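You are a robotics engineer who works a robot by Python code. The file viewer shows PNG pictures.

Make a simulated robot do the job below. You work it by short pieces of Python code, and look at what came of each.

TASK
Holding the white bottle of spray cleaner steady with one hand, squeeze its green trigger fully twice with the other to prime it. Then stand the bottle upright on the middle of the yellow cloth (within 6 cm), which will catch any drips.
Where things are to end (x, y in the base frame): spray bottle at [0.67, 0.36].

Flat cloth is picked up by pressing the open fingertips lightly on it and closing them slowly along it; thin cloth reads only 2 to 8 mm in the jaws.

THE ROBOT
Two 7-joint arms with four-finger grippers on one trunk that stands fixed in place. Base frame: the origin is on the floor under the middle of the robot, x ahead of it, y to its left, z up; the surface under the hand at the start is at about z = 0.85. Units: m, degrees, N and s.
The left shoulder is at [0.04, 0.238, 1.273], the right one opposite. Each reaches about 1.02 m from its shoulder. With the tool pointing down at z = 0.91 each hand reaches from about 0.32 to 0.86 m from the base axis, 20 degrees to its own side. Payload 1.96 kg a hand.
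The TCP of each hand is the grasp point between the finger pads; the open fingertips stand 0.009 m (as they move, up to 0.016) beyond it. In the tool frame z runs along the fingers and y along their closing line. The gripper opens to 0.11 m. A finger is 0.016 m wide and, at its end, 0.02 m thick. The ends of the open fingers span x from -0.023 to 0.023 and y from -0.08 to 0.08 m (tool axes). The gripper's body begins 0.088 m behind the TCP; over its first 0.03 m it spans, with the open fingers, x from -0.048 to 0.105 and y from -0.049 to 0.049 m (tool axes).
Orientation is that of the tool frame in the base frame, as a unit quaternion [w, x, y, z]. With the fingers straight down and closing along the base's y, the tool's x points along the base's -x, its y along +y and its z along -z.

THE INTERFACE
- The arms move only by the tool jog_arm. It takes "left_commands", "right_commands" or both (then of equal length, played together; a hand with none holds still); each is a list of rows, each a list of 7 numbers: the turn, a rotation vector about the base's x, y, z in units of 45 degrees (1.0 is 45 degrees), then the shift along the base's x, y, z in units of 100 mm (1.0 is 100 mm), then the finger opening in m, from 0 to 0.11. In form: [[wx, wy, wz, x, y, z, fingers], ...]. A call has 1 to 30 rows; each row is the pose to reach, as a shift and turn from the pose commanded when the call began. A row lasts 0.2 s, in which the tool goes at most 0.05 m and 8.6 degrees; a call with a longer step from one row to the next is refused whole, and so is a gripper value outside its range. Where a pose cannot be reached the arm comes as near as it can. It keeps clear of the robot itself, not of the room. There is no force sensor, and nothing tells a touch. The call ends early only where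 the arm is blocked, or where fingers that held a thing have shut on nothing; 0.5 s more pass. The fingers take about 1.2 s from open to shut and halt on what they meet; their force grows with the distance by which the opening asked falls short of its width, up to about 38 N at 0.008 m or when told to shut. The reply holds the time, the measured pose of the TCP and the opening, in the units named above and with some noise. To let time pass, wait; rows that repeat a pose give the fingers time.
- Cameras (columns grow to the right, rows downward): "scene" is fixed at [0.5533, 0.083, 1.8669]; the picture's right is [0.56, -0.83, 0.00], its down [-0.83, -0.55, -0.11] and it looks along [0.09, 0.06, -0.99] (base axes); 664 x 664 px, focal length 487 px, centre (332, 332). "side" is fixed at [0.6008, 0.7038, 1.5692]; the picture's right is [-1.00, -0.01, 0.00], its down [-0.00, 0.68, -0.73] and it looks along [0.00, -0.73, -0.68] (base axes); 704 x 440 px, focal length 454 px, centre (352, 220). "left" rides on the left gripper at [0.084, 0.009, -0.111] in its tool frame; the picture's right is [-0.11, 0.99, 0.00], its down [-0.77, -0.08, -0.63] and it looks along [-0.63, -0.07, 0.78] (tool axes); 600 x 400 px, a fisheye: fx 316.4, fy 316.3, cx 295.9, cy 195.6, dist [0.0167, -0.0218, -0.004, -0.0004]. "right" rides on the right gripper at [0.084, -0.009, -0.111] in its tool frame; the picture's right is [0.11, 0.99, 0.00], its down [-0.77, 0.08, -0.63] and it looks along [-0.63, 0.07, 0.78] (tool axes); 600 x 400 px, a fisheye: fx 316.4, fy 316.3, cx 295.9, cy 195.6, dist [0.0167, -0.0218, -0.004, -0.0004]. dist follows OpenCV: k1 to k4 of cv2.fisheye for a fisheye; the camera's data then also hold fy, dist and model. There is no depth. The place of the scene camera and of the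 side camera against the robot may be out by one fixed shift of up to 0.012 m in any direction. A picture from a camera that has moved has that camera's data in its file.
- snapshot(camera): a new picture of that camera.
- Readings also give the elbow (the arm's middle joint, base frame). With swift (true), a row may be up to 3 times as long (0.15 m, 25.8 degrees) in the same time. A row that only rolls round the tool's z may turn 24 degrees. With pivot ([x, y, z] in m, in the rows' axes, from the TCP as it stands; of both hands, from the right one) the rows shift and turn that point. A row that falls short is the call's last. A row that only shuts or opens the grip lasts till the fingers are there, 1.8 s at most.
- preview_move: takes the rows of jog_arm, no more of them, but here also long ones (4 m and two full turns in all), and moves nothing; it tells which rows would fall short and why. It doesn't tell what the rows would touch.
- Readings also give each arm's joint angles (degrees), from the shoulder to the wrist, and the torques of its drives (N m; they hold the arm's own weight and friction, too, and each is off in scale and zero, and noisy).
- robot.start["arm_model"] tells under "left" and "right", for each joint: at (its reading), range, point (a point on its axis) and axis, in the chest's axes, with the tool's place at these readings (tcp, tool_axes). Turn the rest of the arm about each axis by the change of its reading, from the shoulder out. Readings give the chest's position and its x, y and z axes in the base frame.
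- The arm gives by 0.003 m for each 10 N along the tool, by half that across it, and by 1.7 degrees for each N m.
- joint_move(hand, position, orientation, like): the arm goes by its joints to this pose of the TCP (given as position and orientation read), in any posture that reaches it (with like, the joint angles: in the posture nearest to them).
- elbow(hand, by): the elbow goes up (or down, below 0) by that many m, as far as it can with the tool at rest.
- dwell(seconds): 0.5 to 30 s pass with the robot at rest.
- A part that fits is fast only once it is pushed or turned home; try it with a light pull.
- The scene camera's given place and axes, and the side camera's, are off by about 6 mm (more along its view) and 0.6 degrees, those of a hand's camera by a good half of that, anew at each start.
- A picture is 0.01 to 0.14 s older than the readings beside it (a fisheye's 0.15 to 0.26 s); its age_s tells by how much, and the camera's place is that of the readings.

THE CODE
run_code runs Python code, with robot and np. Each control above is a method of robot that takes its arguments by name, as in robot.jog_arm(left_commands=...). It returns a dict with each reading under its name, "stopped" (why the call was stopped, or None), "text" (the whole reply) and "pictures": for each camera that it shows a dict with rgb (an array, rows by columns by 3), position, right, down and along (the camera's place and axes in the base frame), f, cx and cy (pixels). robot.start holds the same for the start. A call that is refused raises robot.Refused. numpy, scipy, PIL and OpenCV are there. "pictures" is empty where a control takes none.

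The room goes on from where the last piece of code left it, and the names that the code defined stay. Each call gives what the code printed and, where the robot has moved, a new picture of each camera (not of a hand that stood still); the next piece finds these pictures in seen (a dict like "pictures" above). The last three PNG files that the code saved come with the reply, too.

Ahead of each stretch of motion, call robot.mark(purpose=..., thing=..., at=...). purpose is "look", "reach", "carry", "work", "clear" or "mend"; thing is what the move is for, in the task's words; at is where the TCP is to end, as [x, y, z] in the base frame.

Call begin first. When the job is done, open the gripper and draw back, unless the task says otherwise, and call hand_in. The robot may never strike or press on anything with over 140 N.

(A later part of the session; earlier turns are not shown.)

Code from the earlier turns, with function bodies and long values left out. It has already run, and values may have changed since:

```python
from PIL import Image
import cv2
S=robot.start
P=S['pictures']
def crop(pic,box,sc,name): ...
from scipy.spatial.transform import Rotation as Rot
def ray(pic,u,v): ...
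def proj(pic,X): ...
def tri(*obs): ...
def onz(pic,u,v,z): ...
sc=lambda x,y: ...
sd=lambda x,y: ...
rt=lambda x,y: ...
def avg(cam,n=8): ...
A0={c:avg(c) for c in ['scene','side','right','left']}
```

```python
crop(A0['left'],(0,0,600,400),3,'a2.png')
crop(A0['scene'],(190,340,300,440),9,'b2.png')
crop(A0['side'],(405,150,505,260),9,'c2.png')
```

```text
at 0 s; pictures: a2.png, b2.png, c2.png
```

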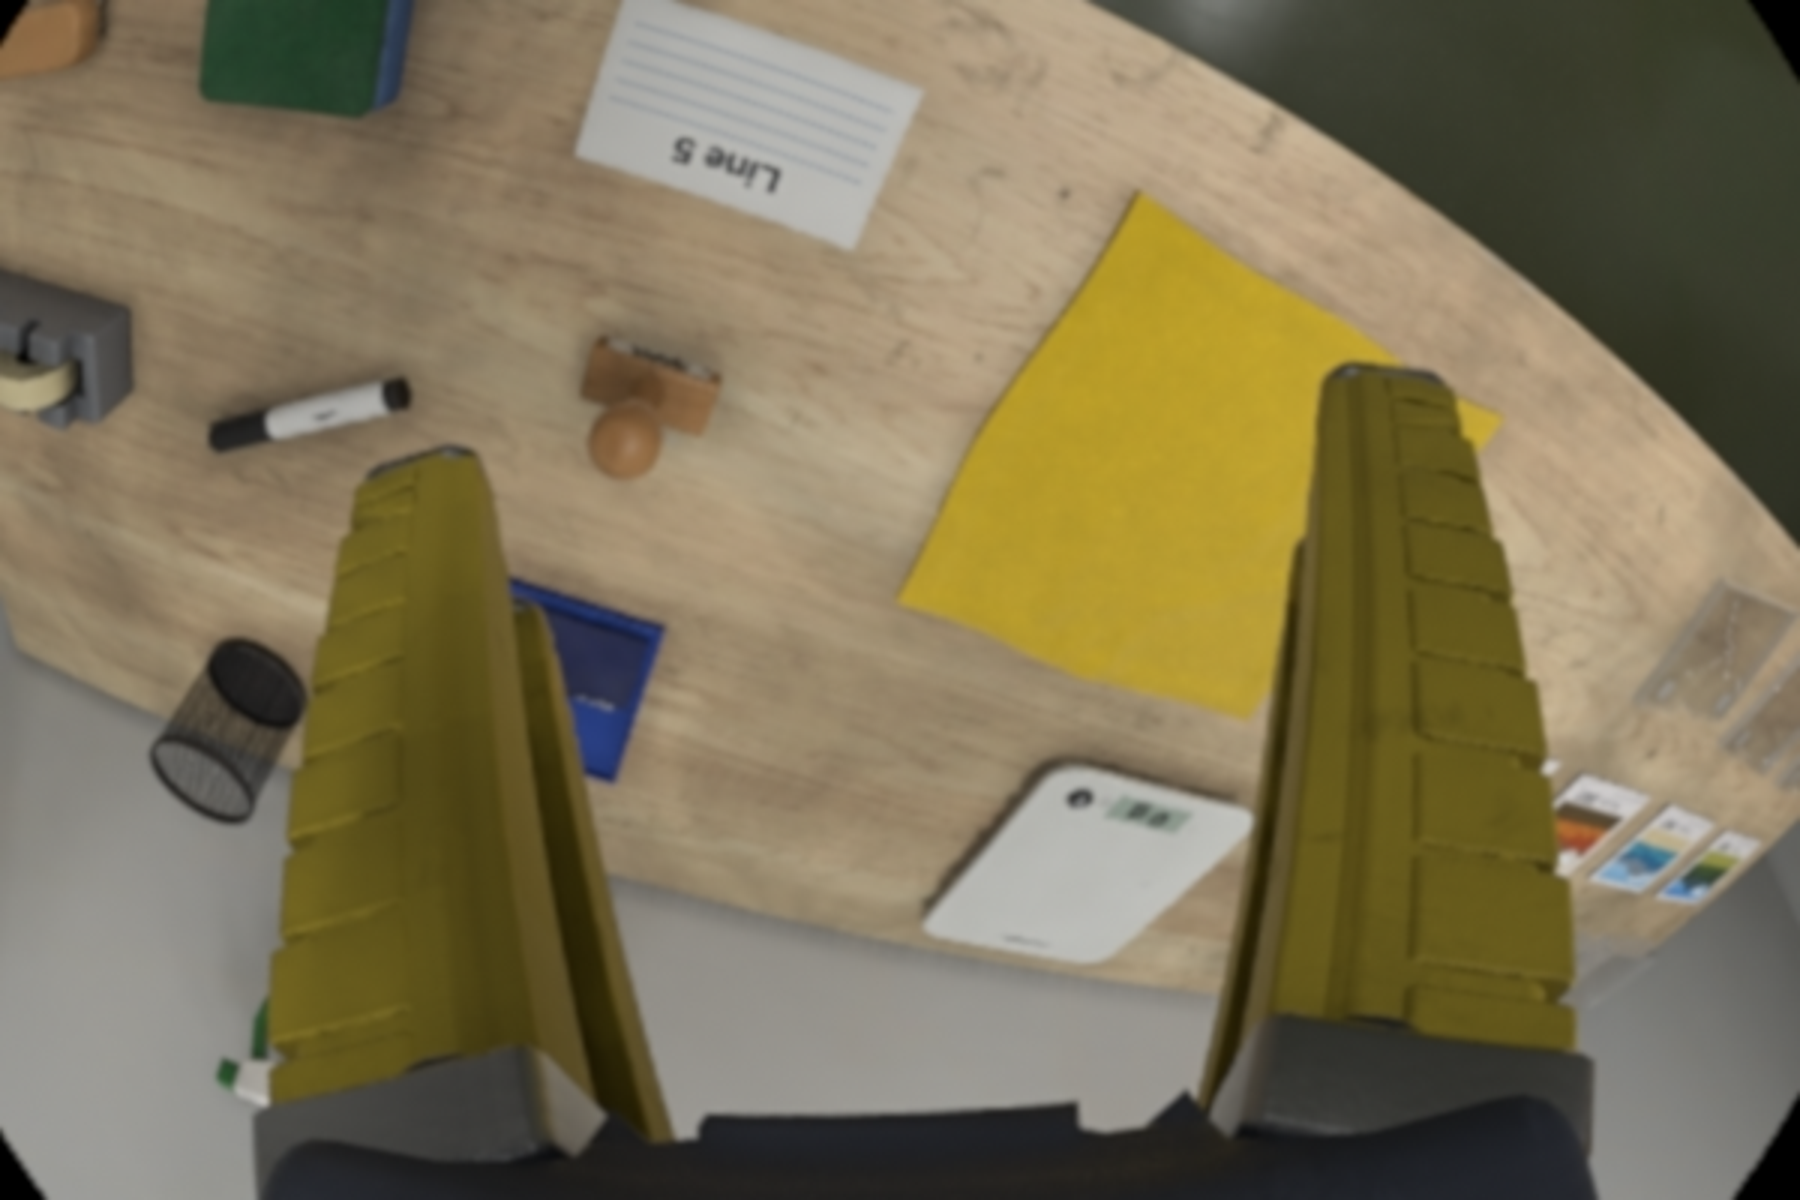

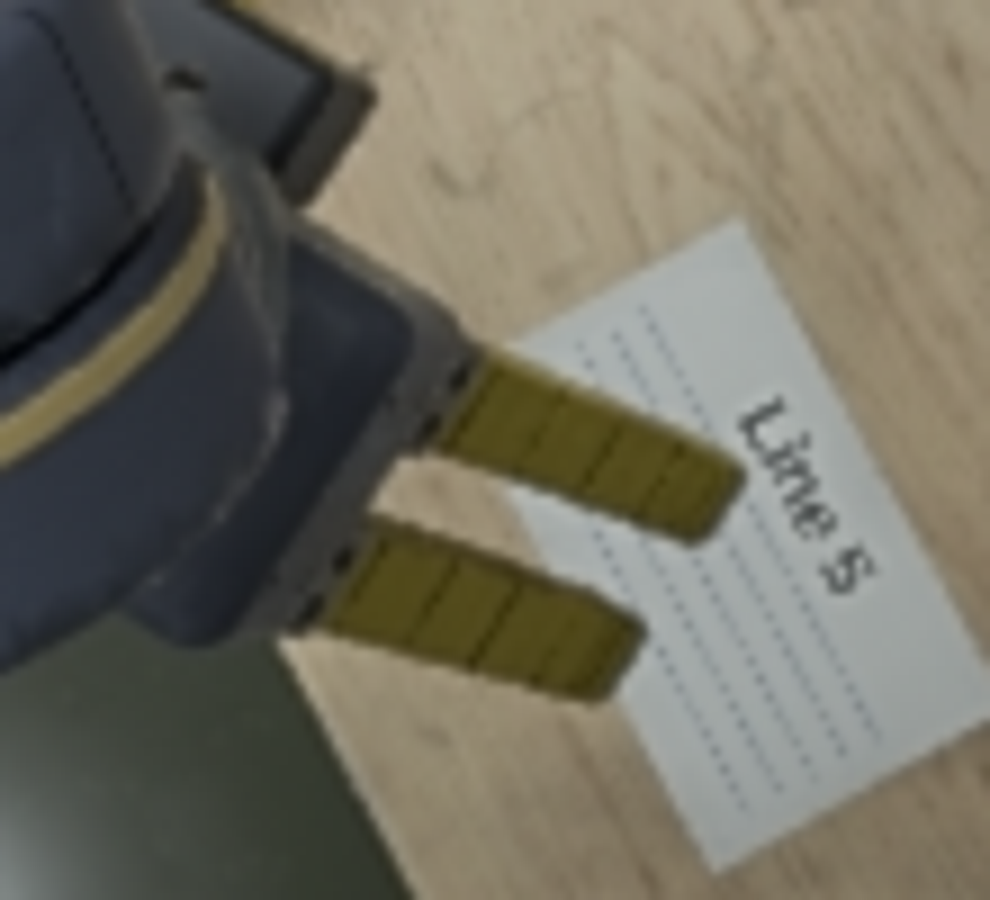

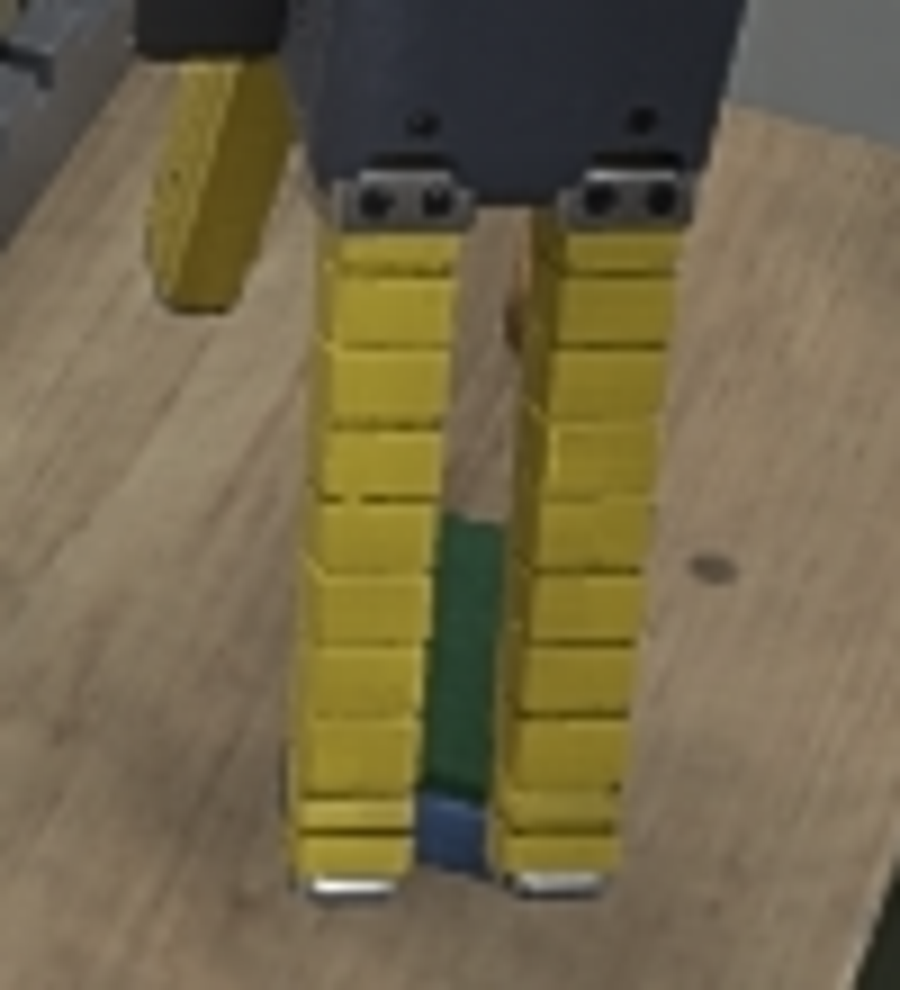

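```python
from scipy.optimize import least_squares
s3=lambda x,y:('scene',150+x/3-.5,160+y/3-.5)
d4=lambda x,y:('side',180+x/4-.5,100+y/4-.5)
r3=lambda x,y:('right',90+x/3-.5,y/3-.5)
l3=lambda x,y:('left',x/3-.5,y/3-.5)
s8=lambda x,y:('scene',460+x/8-.5,260+y/8-.5)
d8=lambda x,y:('side',200+x/8-.5,75+y/8-.5)
r8=lambda x,y:('right',200+x/8-.5,235+y/8-.5)
F={ # name: (obs, height above table or None)
'knot1':([s8(126,620),d8(567,1022),r8(487,67)],0),
'knot2':([s3(316,851),d4(1164,752),r3(1030,240)],0),
'knot3':([s3(529,1131),d4(1216,453),r3(661,33)],0),
'card1':([s3(366,613),d4(867,854),l3(854,250)],0.0005),
'card2':([s3(457,775),d4(963,672),r3(907,371),l3(575,155)],0.0005),
'card3':([s3(360,831),d4(1105,724),r3(993,280)],0.0005),
'card4':([d4(1020,917),r3(1118,399),l3(923,92)],0.0005),
'cl1':([s3(516,376),d4(455,858),l3(898,601)],0.002),
'cl2':([s3(204,539),d4(938,1095),r3(1196,481),l3(1141,191)],0.002),
'cl3':([s3(47,238),r3(1316,632),l3(1503,417)],0.002),
'cl4':([s3(356,83),d4(100,1326),l3(1248,721)],0.002),
'pad1':([s3(684,467),d4(456,652),r3(783,690),l3(666,626)],None),
'pad2':([s3(862,366),d4(232,557),r3(668,796),l3(615,783)],None),
'pad3':([s3(942,499),d4(349,437),r3(556,745)],None),
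'pad4':([s3(763,602),d4(560,519),r3(666,627)],None),
'ball':([s3(531,627),d4(751,614),r3(899,581),l3(624,441)],None),
'T':([s3(517,100),d4(38,1051),l3(1080,798)],None),
'cuptop':([s3(1148,681),d4(441,166),l3(202,780)],None),
'labTL':([s8(237,354),d8(338,860),r8(563,410)],None),
'labTR':([s8(452,659),d8(503,712),r8(268,316)],None),
'corner':([('scene',624,483),d4(541,64),r3(14,596)],0),
'bolt1':([s3(232,914),d4(1130,1232)],None),
}
del F['bolt1']
cams=['scene','side','right','left']
def corr(pic,c):
    # c: shift(3) and rotation(3) in camera axes
    M=np.stack([pic['right'],pic['down'],pic['along']],1)
    U,_,Vt=np.linalg.svd(M);M=U@Vt
    q=dict(pic);q['position']=np.array(pic['position'])+M@c[:3]
    M2=M@Rot.from_rotvec(c[3:]).as_matrix()
    q['right'],q['down'],q['along']=M2.T
    return q
names=list(F)
X0=np.array([tri(*[(A0[c],u,v) for c,u,v in F[n][0]])[0] for n in names])
def toolM(r,h):
    q=r[h+'_orientation'];return np.array(r[h+'_position']),Rot.from_quat([q[1],q[2],q[3],q[0]]).as_matrix()
pL,RL=toolM(S,'left');pR,RR=toolM(S,'right')
known=[(('side',405+352/9-.5,150+885/9-.5),pL+RL@[-.015,.077,.007]),(('side',405+560/9-.5,150+883/9-.5),pL+RL@[.015,.077,.007]),
       (('scene',190+722/9-.5,340+510/9-.5),pL+RL@[-.015,-.078,.005]),(('scene',190+625/9-.5,340+665/9-.5),pL+RL@[.015,-.078,.005])]
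def res(x):
    C={c:corr(A0[c],x[6*i:6*i+6]) for i,c in enumerate(cams)};zt=x[24];X=x[25:].reshape(-1,3);r=[]
    for n,Xi in zip(names,X):
        for c,u,v in F[n][0]: r+=list((proj(C[c],Xi)[0]-[u,v])/.5)
        if F[n][1] is not None: r.append((Xi[2]-zt-F[n][1])/.001)
    for (c,u,v),Xi in known: r+=list((proj(C[c],Xi)[0]-[u,v])/2)
    for i,c in enumerate(cams):
        s=(.008,.6) if i<2 else (.003,.35)
        r+=list(x[6*i:6*i+3]/s[0])+list(x[6*i+3:6*i+6]/np.radians(s[1]))
    r.append((zt-.85)/.006)
    return np.array(r)
sol=least_squares(res,np.r_[np.zeros(24),.855,X0.ravel()],loss='soft_l1',x_scale=.01)
x=sol.x;CC={c:x[6*i:6*i+6] for i,c in enumerate(cams)}
for c in cams: print(c,CC[c][:3].round(4),np.degrees(CC[c][3:]).round(2))
print('table',x[24],'rms',np.sqrt(np.mean(sol.fun**2)),abs(sol.fun).max(), sol.fun[-33:-25].round(1))
for n,Xi in zip(names,x[25:].reshape(-1,3)): print(n,Xi.round(4))
C0={c:corr(A0[c],CC[c]) for c in cams}
T=lambda *o:tri(*[(C0[c],u,v) for c,u,v in o])
print('line back',T(s8(690,225),d8(188,222)))
print('line front',T(s8(905,502),d8(333,97)))
print('trig tip',T(s8(712,556),d8(377,337),r8(200,708)))
print('head rear near bottom',T(s8(527,245),d8(222,388)))
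print('head front near top',T(s8(858,540),d8(370,105)))
print('nozzle top near',T(s8(903,597),d8(392,90)),'far',T(s8(968,550),d8(345,80)))
print('collar',T(s8(622,385),d8(295,370),r8(342,800)))
```

```text
scene [ 0.0111 -0.004   0.0102] [-0.31  0.18 -0.19]
side [-0.01    0.0094  0.0037] [ 0.17  0.02 -0.17]
right [-0.0003 -0.0001 -0.0065] [ 0.06 -0.15 -0.13]
left [0.0016 0.0005 0.0034] [ 0.05  0.03 -0.13]
table 0.8506171845008749 rms 0.6215926655662567 3.655370627059142 [-0.   0.2 -0.2  0.1  0.2 -0.2  0.1 -0.1]
knot1 [ 0.8118 -0.1198  0.8498]
knot2 [0.3783 0.1358 0.85  ]
knot3 [ 0.308  -0.0862  0.8505]
card1 [0.5298 0.1995 0.8512]
card2 [0.4733 0.0857 0.8511]
card3 [0.406  0.1196 0.8514]
card4 [0.4627 0.2326 0.8508]
cl1 [0.7234 0.2061 0.8535]
cl2 [0.5079 0.3222 0.8524]
cl3 [0.6203 0.5363 0.8526]
cl4 [0.836  0.4208 0.8534]
pad1 [0.7363 0.0746 0.8509]
pad2 [0.8645 0.0105 0.8567]
pad3 [ 0.8152 -0.0861  0.857 ]
pad4 [ 0.6877 -0.0225  0.853 ]
ball [0.5839 0.1002 0.9089]
T [0.8851 0.3142 0.8674]
cuptop [ 0.7697 -0.2391  0.9439]
labTL [ 0.8613 -0.0908  0.9324]
labTR [ 0.8289 -0.1733  0.9294]
corner [ 0.7312 -0.5255  0.8507]
line back (array([ 0.8743, -0.1178,  1.1136]), [0.0006, 0.0006])
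line front (array([ 0.8495, -0.1793,  1.1168]), [0.0001, 0.0001])
trig tip (array([ 0.8461, -0.1763,  1.0467]), [0.0021, 0.0023, 0.0004])
head rear near bottom (array([ 0.8689, -0.1023,  1.0753]), [0.0013, 0.0013])
head front near top (array([ 0.8388, -0.1758,  1.1163]), [0.0005, 0.0005])
nozzle top near (array([ 0.8356, -0.1897,  1.1135]), [0.0008, 0.0008]) far (array([ 0.8497, -0.1953,  1.1137]), [0.0002, 0.0002])
collar (array([ 0.8605, -0.1383,  1.0601]), [0.0012, 0.0008, 0.0012])
at 0 s; pictures: none, as the robot has not moved
```

```python
def unit(a): return np.array([np.cos(np.radians(a)),np.sin(np.radians(a)),0])
Z=np.array([0,0,1.])
def rect(pic,O,eu,ev,ur,vr,ppm=3000,grid=.02):
    us=np.arange(ur[0],ur[1],1/ppm);vs=np.arange(vr[1],vr[0],-1/ppm)
    U,V=np.meshgrid(us,vs);X=O+U.reshape(-1,1)*eu+V.reshape(-1,1)*ev
    uv=proj(pic,X).astype(np.float32)
    im=cv2.remap(np.asarray(pic['rgb']).astype(np.uint8),uv[:,0].reshape(U.shape),uv[:,1].reshape(U.shape),cv2.INTER_CUBIC)
    o=im.copy()
    for u in np.arange(np.ceil(ur[0]/grid),ur[1]/grid)*grid:
        c=int(round((u-ur[0])*ppm));cv2.line(o,(c,0),(c,im.shape[0]),(255,0,0),1);cv2.putText(im,'%d'%round(u*1000),(c+2,12),0,.4,(255,255,0))
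    for v in np.arange(np.ceil(vr[0]/grid),vr[1]/grid)*grid:
        c=int(round((vr[1]-v)*ppm));cv2.line(o,(0,c),(im.shape[1],c),(255,0,0),1);cv2.putText(im,'%d'%round(v*1000),(2,c-2),0,.4,(255,255,0))
    return cv2.addWeighted(im,.7,o,.3,0)
n0=unit(-111.7);w0=np.cross(Z,n0)
B0=np.array([0.8635,-0.1405,0.85])
ims=[rect(C0[c],B0,n0,Z,(-.09,.09),(-.03,.30)) for c in['scene','side','right']]
Image.fromarray(np.hstack(ims)).save('a.png')
for nm,X in dict(TL=[0.8613,-0.0908,0.9324],TR=[0.8289,-0.1733,0.9294],lb=[0.8743,-0.1178,1.1136],lf=[0.8495,-0.1793,1.1168],tip=[0.8461,-0.1763,1.0467],col=[0.8605,-0.1383,1.0601]).items():
    d=np.array(X)-B0;print(nm,np.round([d@n0,d@w0,d[2]],4))
Image.fromarray(rect(C0['scene'],np.array([0,0,.85]),np.array([0,-1.,0]),np.array([1.,0,0]),(-.7,.6),(.2,1.2),ppm=900,grid=.1)).save('b.png')
```

```text
TL [-0.0454 -0.0204  0.0824]
TR [ 0.0433 -0.02    0.0794]
lb [-0.0251  0.0016  0.2636]
lf [0.0412 0.0013 0.2668]
tip [ 0.0397 -0.0029  0.1967]
col [-0.0009 -0.0036  0.2101]
at 0 s; pictures: a.png, b.png
```

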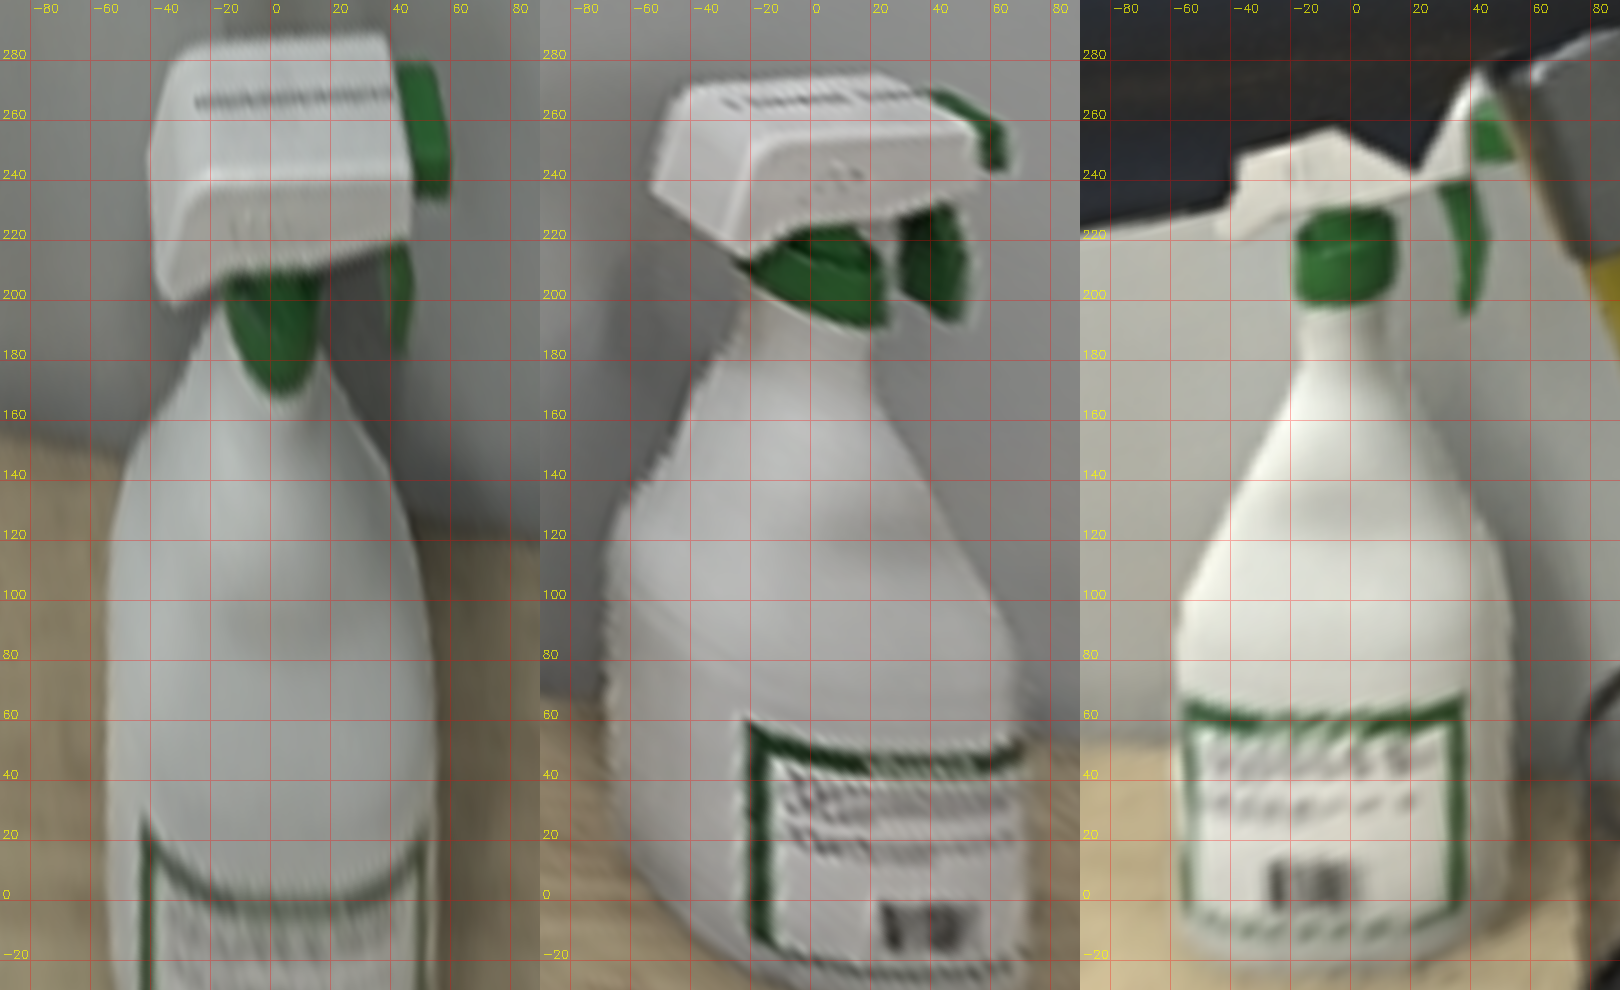

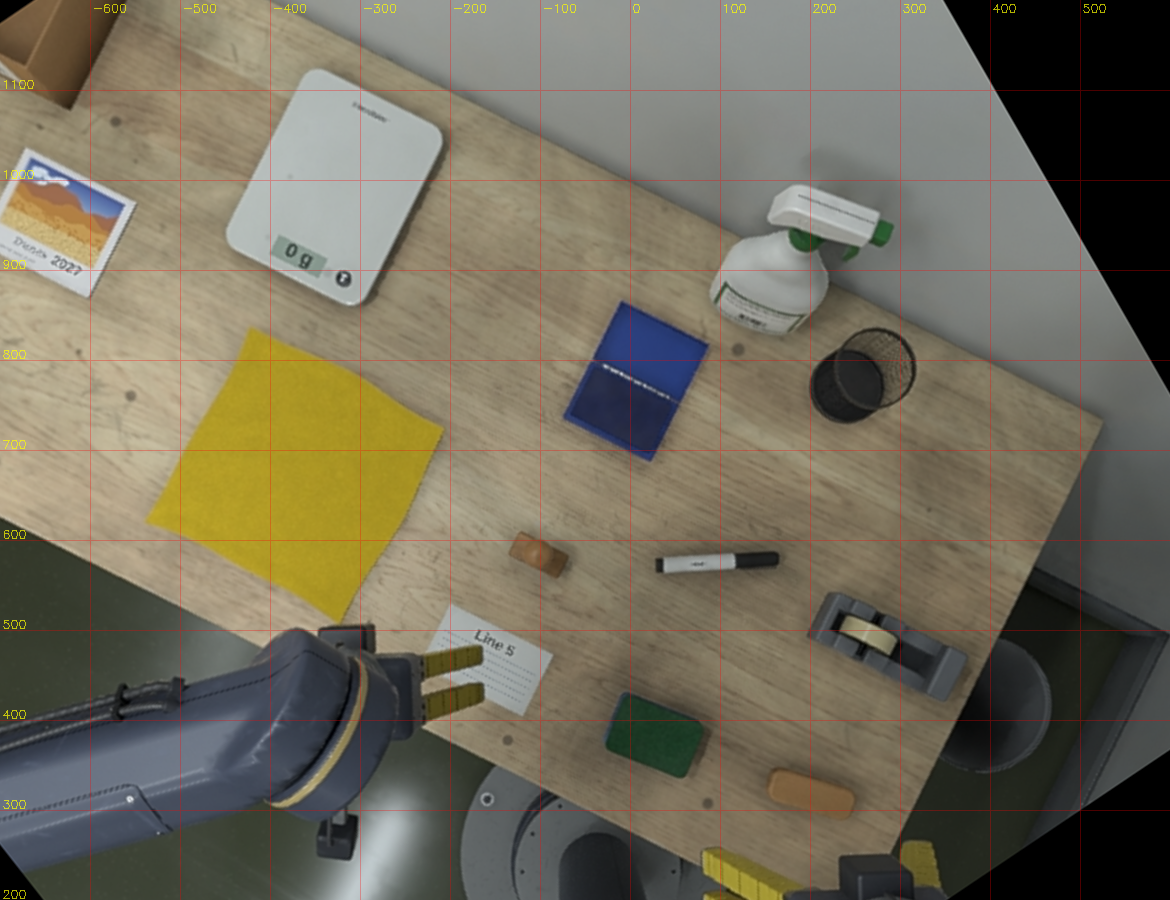

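```python
crop(A0['scene'],(440,460,664,664),5,'a.png')
# finger outline in the tool's plane x=0.023
im1=rect(A0['right'],pR+RR@[.023,0,0],RR[:,1],RR[:,2],(-.1,.1),(-.11,.03),ppm=4000,grid=.01)
im2=rect(A0['left'],pL+RL@[.023,0,0],RL[:,1],RL[:,2],(-.1,.1),(-.11,.03),ppm=4000,grid=.01)
Image.fromarray(np.vstack([im1,im2])).save('b.png')
ims=[rect(C0['scene'],B0+Z*h,n0,w0,(-.08,.08),(-.07,.07),ppm=4000,grid=.01) for h in (.081,.266)]
ims2=[rect(C0['side'],B0+Z*h,n0,w0,(-.08,.08),(-.07,.07),ppm=4000,grid=.01) for h in (.081,.266)]
Image.fromarray(np.vstack([np.hstack(ims),np.hstack(ims2)])).save('c.png')
```

```text
at 0 s; pictures: a.png, b.png, c.png
```

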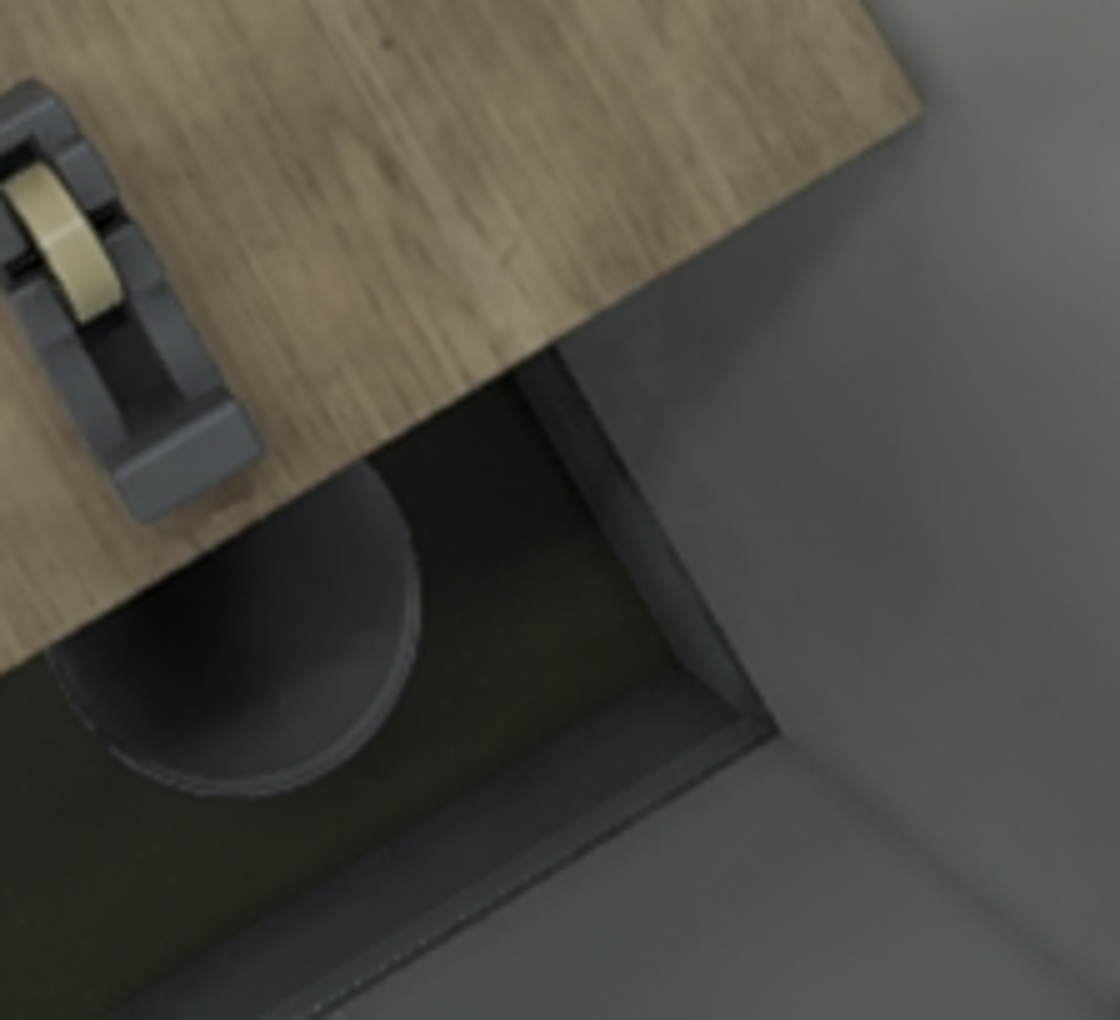

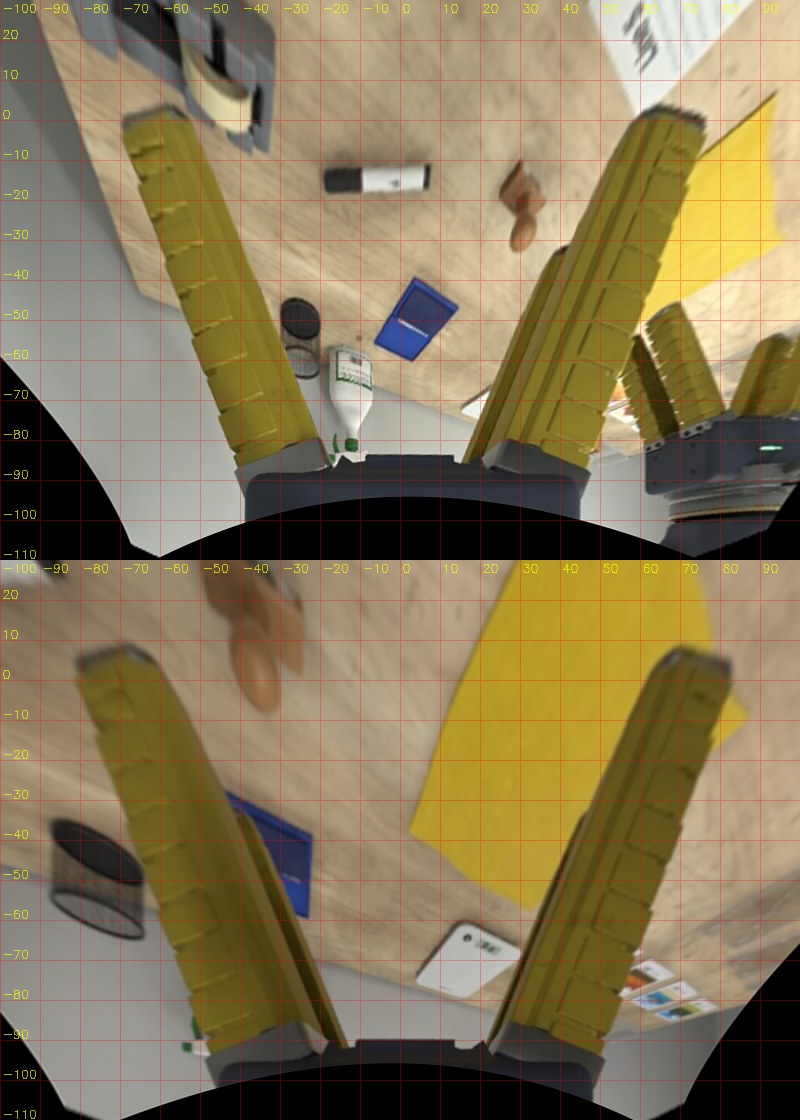

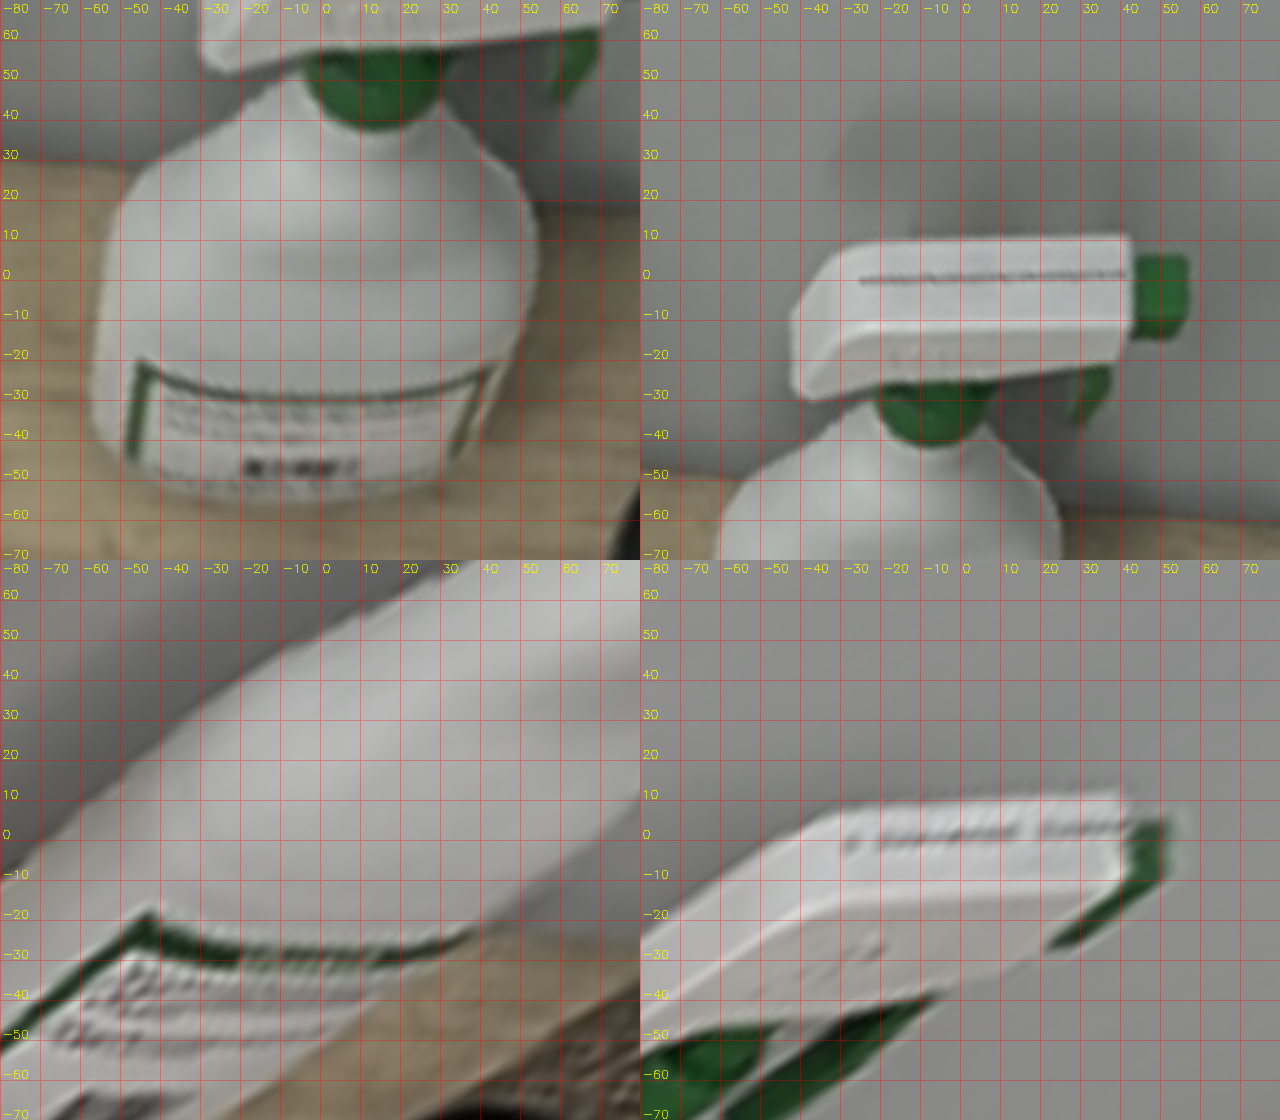

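```python
# finger features seen in the rectified pictures -> raw pixels
def rawpx(h,px,py):
    p,R=(pR,RR) if h=='right' else (pL,RL)
    return proj(A0[h],p+R@[.023,-.1+px/4000,.03-py/4000])[0]
FF={'tipout':{'right':[(122,122),(706,122)],'left':[(77,661-560),(732,665-560)]},
    'rootout':{'right':[(235,467),(590,466)],'left':[(207,1057-560),(605,1060-560)]},
    'rootin':{'right':[(316,438),(511,440)],'left':[(290,1023-560),(526,1025-560)]}}
FFp={k:{h:[rawpx(h,*p) for p in v[h]] for h in v} for k,v in FF.items()}
def res2(x):
    r=list(res(x[:-9]));Q=x[-9:].reshape(3,3)
    for k,q in zip(FF,Q):
        for i,h in((2,'right'),(3,'left')):
            p,R=(pR,RR) if h=='right' else (pL,RL);c=corr(A0[h],x[6*i:6*i+6])
            for s,uv in zip((-1,1),FFp[k][h]): r+=list((proj(c,p+R@(q*[1,s,1]))[0]-uv)/1.5)
        r.append((q[0]-.023)/.002)
    r.append((Q[0,1]-.079)/.002); r.append((Q[0,2]-.004)/.002)
    return np.array(r)
sol2=least_squares(res2,np.r_[x,[.023,.078,.003,.023,.046,-.09,.023,.027,-.083]],loss='soft_l1',x_scale=.01)
x2=sol2.x;CC={c:x2[6*i:6*i+6] for i,c in enumerate(cams)}
for c in cams: print(c,CC[c][:3].round(4),np.degrees(CC[c][3:]).round(2))
print('table',x2[24],np.sqrt(np.mean(sol2.fun**2)),x2[-9:].round(4))
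XW=dict(zip(names,x2[25:-9].reshape(-1,3)))
for k in['knot1','labTL','labTR','corner','cuptop']:print(k,XW[k].round(4))
print('cloth',np.mean([XW['cl%d'%i] for i in(1,2,3,4)],0))
C0={c:corr(A0[c],CC[c]) for c in cams}
print('line back',T(s8(690,225),d8(188,222)));print('line front',T(s8(905,502),d8(333,97)))
print('trig tip',T(s8(712,556),d8(377,337),r8(200,708)))
e1=onz(C0['scene'],623.5,482,x2[24]);e2=onz(C0['scene'],150+841/3,160,x2[24])
ed=(e2-e1)/np.linalg.norm(e2-e1);wn=np.array([ed[1],-ed[0],0]);print(e1,e2,wn,np.degrees(np.arctan2(ed[1],ed[0])))
for p in[(678,665),(513,375),(110,1010)]:
    X=onz(C0['scene'],440+p[0]/5-.5,460+p[1]/5-.5,0);print(X,'beyond edge',(X-e1)@wn,'along',(X-e1)@ed)
for z in(.08,.1,.12,.15):
    X=onz(C0['scene'],440+778/5-.5,460+733/5-.5,z);X2=onz(C0['scene'],440+745/5-.5,460+718/5-.5,z);print(z,(X-e1)@wn,(X2-e1)@wn,(X2-e1)@ed)
print('bottle',(B0-e1)@wn)
AM=S['arm_model'];CH=np.array(S['chest position'])
def fk(h,q):
    m=AM[h];R=np.eye(3);t=np.zeros(3);pts=[]
    for a,p,ax,qq in zip(m['at'],m['point'],m['axis'],q):
        p=np.array(p);pts.append(R@p+t+CH);ax=np.array(ax)/np.linalg.norm(ax)
        Ri=Rot.from_rotvec(ax*np.radians(qq-a)).as_matrix();t=R@(p-Ri@p)+t;R=R@Ri
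    return R@m['tcp']+t+CH,R@np.array(m['tool_axes']).T,pts
def ori(az,pitch):
    z=unit(az)*np.cos(np.radians(pitch))-Z*np.sin(np.radians(pitch));xx=unit(az)*np.sin(np.radians(pitch))+Z*np.cos(np.radians(pitch))
    return np.stack([xx,np.cross(z,xx),z],1)
```

```text
scene [ 0.009  -0.0044  0.0079] [-0.41  0.49 -0.13]
side [-0.0103  0.0092  0.004 ] [ 0.24  0.01 -0.1 ]
right [-0.003  -0.0003 -0.0084] [ 0.15 -0.32 -0.13]
left [-0.0016 -0.0001  0.0046] [ 0.03  0.02 -0.08]
table 0.8483505092574462 0.7603123465322 [ 0.0226  0.0794  0.0038  0.0229  0.0479 -0.0913  0.0238  0.027  -0.0837]
knot1 [ 0.8133 -0.125   0.8475]
labTL [ 0.8629 -0.0955  0.9309]
labTR [ 0.8303 -0.1787  0.9276]
corner [ 0.7324 -0.5339  0.8485]
cuptop [ 0.771  -0.2448  0.9414]
cloth [0.6730513  0.36850256 0.85060118]
line back (array([ 0.8755, -0.1216,  1.1134]), [0.0004, 0.0004])
line front (array([ 0.8506, -0.1835,  1.1166]), [0.0, 0.0])
trig tip (array([ 0.8475, -0.1811,  1.0459]), [0.0021, 0.0022, 0.0005])
[ 0.7318 -0.533   0.8484] [1.0857 0.1624 0.8484] [ 0.89122623 -0.45355905  0.        ] 63.027740876717374
[ 0.4349 -1.0976  0.    ] beyond edge -0.008525628504619449 along -0.6378480098413737
[ 0.542  -0.8907  0.    ] beyond edge -0.006916666549458719 along -0.40487712916864493
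[ 0.0042 -0.8783  0.    ] beyond edge -0.4918422642520003 along -0.6377499800826854
0.08 0.010525568868501417 -0.004373544689630646 -0.6431404761845175
0.1 0.005604882531867506 -0.009158163311792712 -0.630652184682456
0.12 0.0005950735724175761 -0.013897426029130728 -0.6182530158032106
0.15 -0.0067406000277092926 -0.02100790929196979 -0.5994306613338864
bottle -0.06064743218536478
at 0 s; pictures: none, as the robot has not moved
```

```python
ZT=0.849
cmd={'left':[pL.copy(),RL.copy(),.11],'right':[pR.copy(),RR.copy(),.11]}
def rows(h,poses):
    p0,R0,_=cmd[h]
    return [[*map(float,np.degrees(Rot.from_matrix(R@R0.T).as_rotvec())/45),*map(float,(np.array(p)-p0)*10),float(g)] for p,R,g in poses]
def ease(N,a=.25):
    t=(np.arange(N)+.5)/N;v=np.minimum(1,np.minimum(t,1-t)/a);return np.cumsum(v)/v.sum()
def bez(pts,s):
    pts=[np.array(p,float) for p in pts]
    while len(pts)>1: pts=[a*(1-s)+b*s for a,b in zip(pts,pts[1:])]
    return pts[0]
def path(st,ctrl,R1,g1,N):
    p0,R0,g0=st;rv=Rot.from_matrix(R1@R0.T).as_rotvec()
    return [(bez([p0]+list(ctrl),s),Rot.from_rotvec(rv*s).as_matrix()@R0,min(.11,max(0,g0+(g1-g0)*s))) for s in ease(N)]
def prev(**k):
    r=robot.preview_move(**{h+'_commands':rows(h,v) for h,v in k.items()});print(r['text']);return r
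def go(**k):
    global last
    r=robot.jog_arm(**{h+'_commands':rows(h,v) for h,v in k.items()});last=r
    for h,v in k.items():
        if r['stopped'] is None: cmd[h]=[np.array(v[-1][0]),v[-1][1],v[-1][2]]
        p,R=toolM(r,h);print(h,'err mm',((p-v[-1][0])*1000).round(1),'deg',np.degrees(Rot.from_matrix(R@v[-1][1].T).as_rotvec()).round(2))
    print(r['text']);return r
def simik(h,q,poses):
    out=[];lo,hi=np.array(AM[h]['range']).T;q=np.array(q,float)
    for p,R,g in poses:
        q0=q.copy()
        def f(q):
            pp,RRr,_=fk(h,q);return np.r_[(pp-p)*1000,np.degrees(Rot.from_matrix(RRr@R.T).as_rotvec())*5,(q-q0)*.03]
        s=least_squares(f,q,bounds=(lo,hi));q=s.x;out.append((q,fk(h,q)[2],np.abs(s.fun[:6]).max()))
    return out
B0=np.array([0.8645,-0.1440,ZT]);n0=unit(-111.0);w0=np.cross(Z,n0)
G=B0+Z*.197;Rg=ori(57,2)
pre=G-.115*unit(52)+Z*.004
P1=path(cmd['right'],[[.52,-.22,1.2],pre-.10*unit(25)+Z*.02,pre],Rg,.052,26)
for (q,pts,e),(p,R,g) in list(zip(simik('right',S['right_joint angles'],P1),P1))[1::3]:
    print(p.round(3),q.round(0),'elb',pts[3].round(2),'wr',pts[5].round(2),'wall',round((e1-pts[5])@wn,3),round(e,2))
r=prev(right=P1+path(P1[-1],[G],Rg,.052,4))
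```

```text
[ 0.36  -0.107  1.228] [ 112.   34.  -82.  132.  -98.  111. -116.] elb [ 0.4  -0.46  1.43] wr [ 0.36 -0.11  1.46] wall 0.519 0.0
[ 0.402 -0.135  1.218] [ 107.   42.  -82.  127.  -97.  107. -119.] elb [ 0.37 -0.51  1.38] wr [ 0.42 -0.17  1.44] wall 0.442 0.0
[ 0.476 -0.177  1.193] [  98.   51.  -80.  115.  -93.  100. -122.] elb [ 0.34 -0.56  1.32] wr [ 0.51 -0.27  1.4 ] wall 0.321 0.0
[ 0.553 -0.211  1.16 ] [  87.   55.  -77.  102.  -84.   91. -123.] elb [ 0.32 -0.58  1.27] wr [ 0.58 -0.36  1.33] wall 0.217 0.0
[ 0.626 -0.235  1.124] [  77.   54.  -72.   88.  -73.   82. -122.] elb [ 0.32 -0.58  1.22] wr [ 0.63 -0.42  1.25] wall 0.143 0.0
[ 0.692 -0.247  1.091] [  67.   50.  -66.   76.  -62.   73. -119.] elb [ 0.33 -0.56  1.17] wr [ 0.66 -0.46  1.17] wall 0.1 0.0
[ 0.75  -0.247  1.065] [  59.   45.  -59.   69.  -51.   61. -111.] elb [ 0.33 -0.53  1.12] wr [ 0.67 -0.46  1.1 ] wall 0.089 0.0
[ 0.784 -0.239  1.053] [  55.   42.  -55.   68.  -45.   49. -103.] elb [ 0.34 -0.51  1.09] wr [ 0.67 -0.44  1.07] wall 0.098 0.0
[ 0.794 -0.235  1.05 ] [  53.   41.  -53.   68.  -43.   45. -100.] elb [ 0.34 -0.51  1.08] wr [ 0.67 -0.43  1.06] wall 0.104 0.0
every row is in reach
at 0 s; pictures: scene, side
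```

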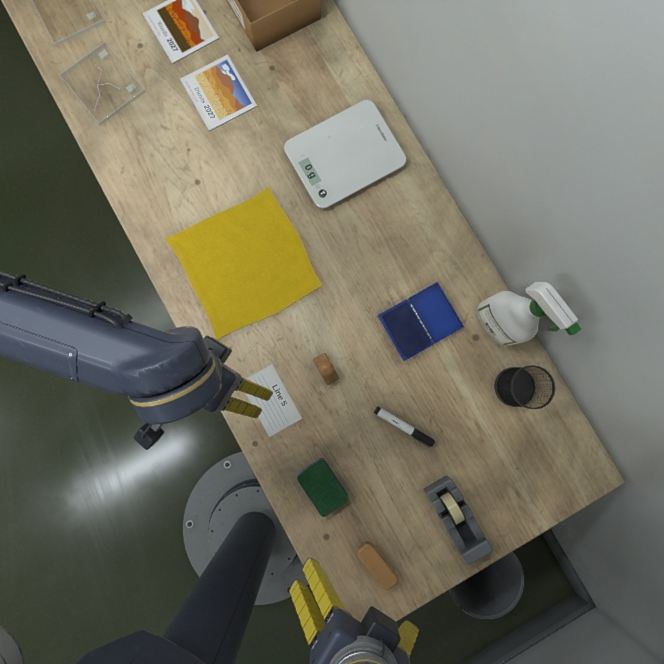

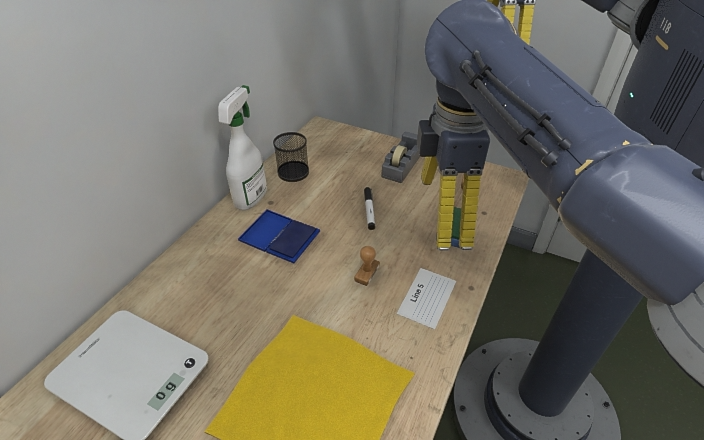

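```python
def path(st,ctrl,R1,g1,N,lead=1.0,glead=1.0):
    p0,R0,g0=st;rv=Rot.from_matrix(R1@R0.T).as_rotvec();M=int(round(N*lead));Mg=max(1,int(round(N*glead)))
    sr=np.r_[ease(M),np.ones(N-M)];sg=np.r_[np.arange(1,Mg+1)/Mg,np.ones(N-Mg)]
    return [(bez([p0]+list(ctrl),s),Rot.from_rotvec(rv*t).as_matrix()@R0,min(.11,max(0,g0+(g1-g0)*u))) for s,t,u in zip(ease(N),sr,sg)]
def steps(st,P):
    Q=[st]+P
    return max(np.linalg.norm(a[0]-b[0]) for a,b in zip(Q,Q[1:])),max(np.degrees(Rot.from_matrix(a[1]@b[1].T).magnitude()) for a,b in zip(Q,Q[1:]))
def hull(g): return np.array([[x,y*s,z] for s in(-1,1) for x,y,z in[(.115,.035,-.09),(.115,.035,-.15),(.023,g/2+.025,.012),(-.023,g/2+.025,.012),(-.05,.049,-.09),(-.05,.049,-.15),(.03,.049,-.09)]])
pre=G-.115*unit(50)+Z*.004
P1=path(cmd['right'],[[.50,-.17,1.2],pre-.13*unit(15)+Z*.02,pre],Rg,.052,28,lead=.86,glead=.6)
print(steps(cmd['right'],P1))
for (q,pts,e),(p,R,g) in list(zip(simik('right',S['right_joint angles'],P1),P1))[1::2]:
    H=p+hull(g)@R.T
    print(p.round(3),'wrist',round((e1-pts[5])@wn,3),'hand',((e1-H)@wn).min().round(3),'low',H[:,2].min().round(3))
print(robot.preview_move(right_commands=rows('right',P1))['text'])
```

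```text
(np.float64(0.026165346913534965), np.float64(7.827565772450068))
[ 0.358 -0.105  1.228] wrist 0.521 hand 0.456 low 1.213
[ 0.376 -0.113  1.224] wrist 0.482 hand 0.427 low 1.202
[ 0.407 -0.128  1.214] wrist 0.422 hand 0.383 low 1.182
[ 0.449 -0.148  1.199] wrist 0.352 hand 0.329 low 1.157
[ 0.493 -0.168  1.179] wrist 0.291 hand 0.263 low 1.132
[ 0.536 -0.188  1.158] wrist 0.241 hand 0.209 low 1.109
[ 0.58  -0.205  1.136] wrist 0.203 hand 0.166 low 1.088
[ 0.622 -0.22   1.114] wrist 0.178 hand 0.135 low 1.071
[ 0.664 -0.231  1.094] wrist 0.165 hand 0.116 low 1.053
[ 0.705 -0.237  1.076] wrist 0.156 hand 0.102 low 1.03
[ 0.743 -0.239  1.062] wrist 0.141 hand 0.071 low 1.015
[ 0.77  -0.236  1.054] wrist 0.125 hand 0.049 low 1.007
[ 0.785 -0.233  1.051] wrist 0.112 hand 0.036 low 1.004
[ 0.791 -0.232  1.05 ] wrist 0.108 hand 0.032 low 1.003
every row is in reach
at 0 s; pictures: scene, side
```

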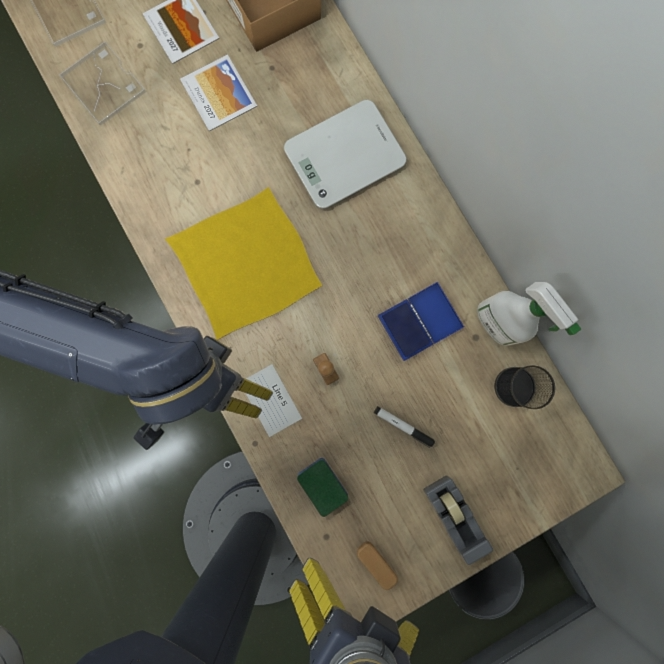

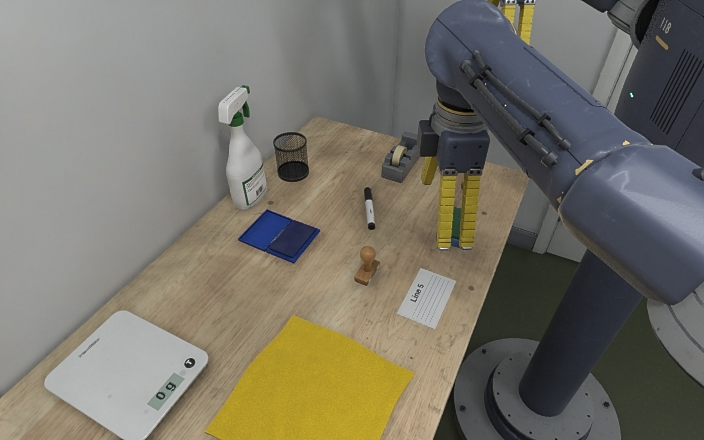

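```python
robot.mark(purpose='reach',thing='white bottle of spray cleaner',at=[float(v) for v in G])
r=go(right=P1)
A1={c:avg(c,6) for c in['scene','side','right']};C1={c:corr(A1[c],CC[c]) for c in A1};r1=r
crop(A1['right'],(150,0,450,400),4,'a.png')
crop(A1['scene'],(450,260,664,540),5,'b.png')
crop(A1['side'],(190,0,400,220),5,'c.png')
```

```text
right err mm [-0.2  1.2  0.2] deg [-0.24 -0.1   0.05]
time: 5.9
left_position: [0.481, 0.2178, 1.1354]
left_orientation: [0.0, -0.019, 1.0, 0.0]
left_grip_width: 0.1099
left_joint angles: [102.1, 47.1, -90.6, 121.5, -115.9, 113.3, -140.6]
left_joint torques: [22.25, -2.6, 7.93, -1.25, 0.05, -0.1, -0.44]
left_elbow: [0.3547, 0.5381, 1.3423]
right_position: [0.7904, -0.2309, 1.0502]
right_orientation: [-0.33, 0.632, 0.345, 0.61]
right_grip_width: 0.0531
right_joint angles: [51.9, 40.3, -50.4, 69.2, -46.8, 44.9, -97.8]
right_joint torques: [32.41, 8.65, 10.26, 6.84, 0.84, 0.29, 0.03]
right_elbow: [0.331, -0.5069, 1.074]
right joints allow a turn about the tool's z of: [330.0, -80.0]
chest position: [0.0003, -0.0002, 1.2738]
chest axes: [[1.0, 0.0, 0.0], [0.0, 1.0, 0.0], [0.0, 0.0, 1.0]]
at 6 s; pictures: scene, right, side, a.png, b.png, c.png
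```

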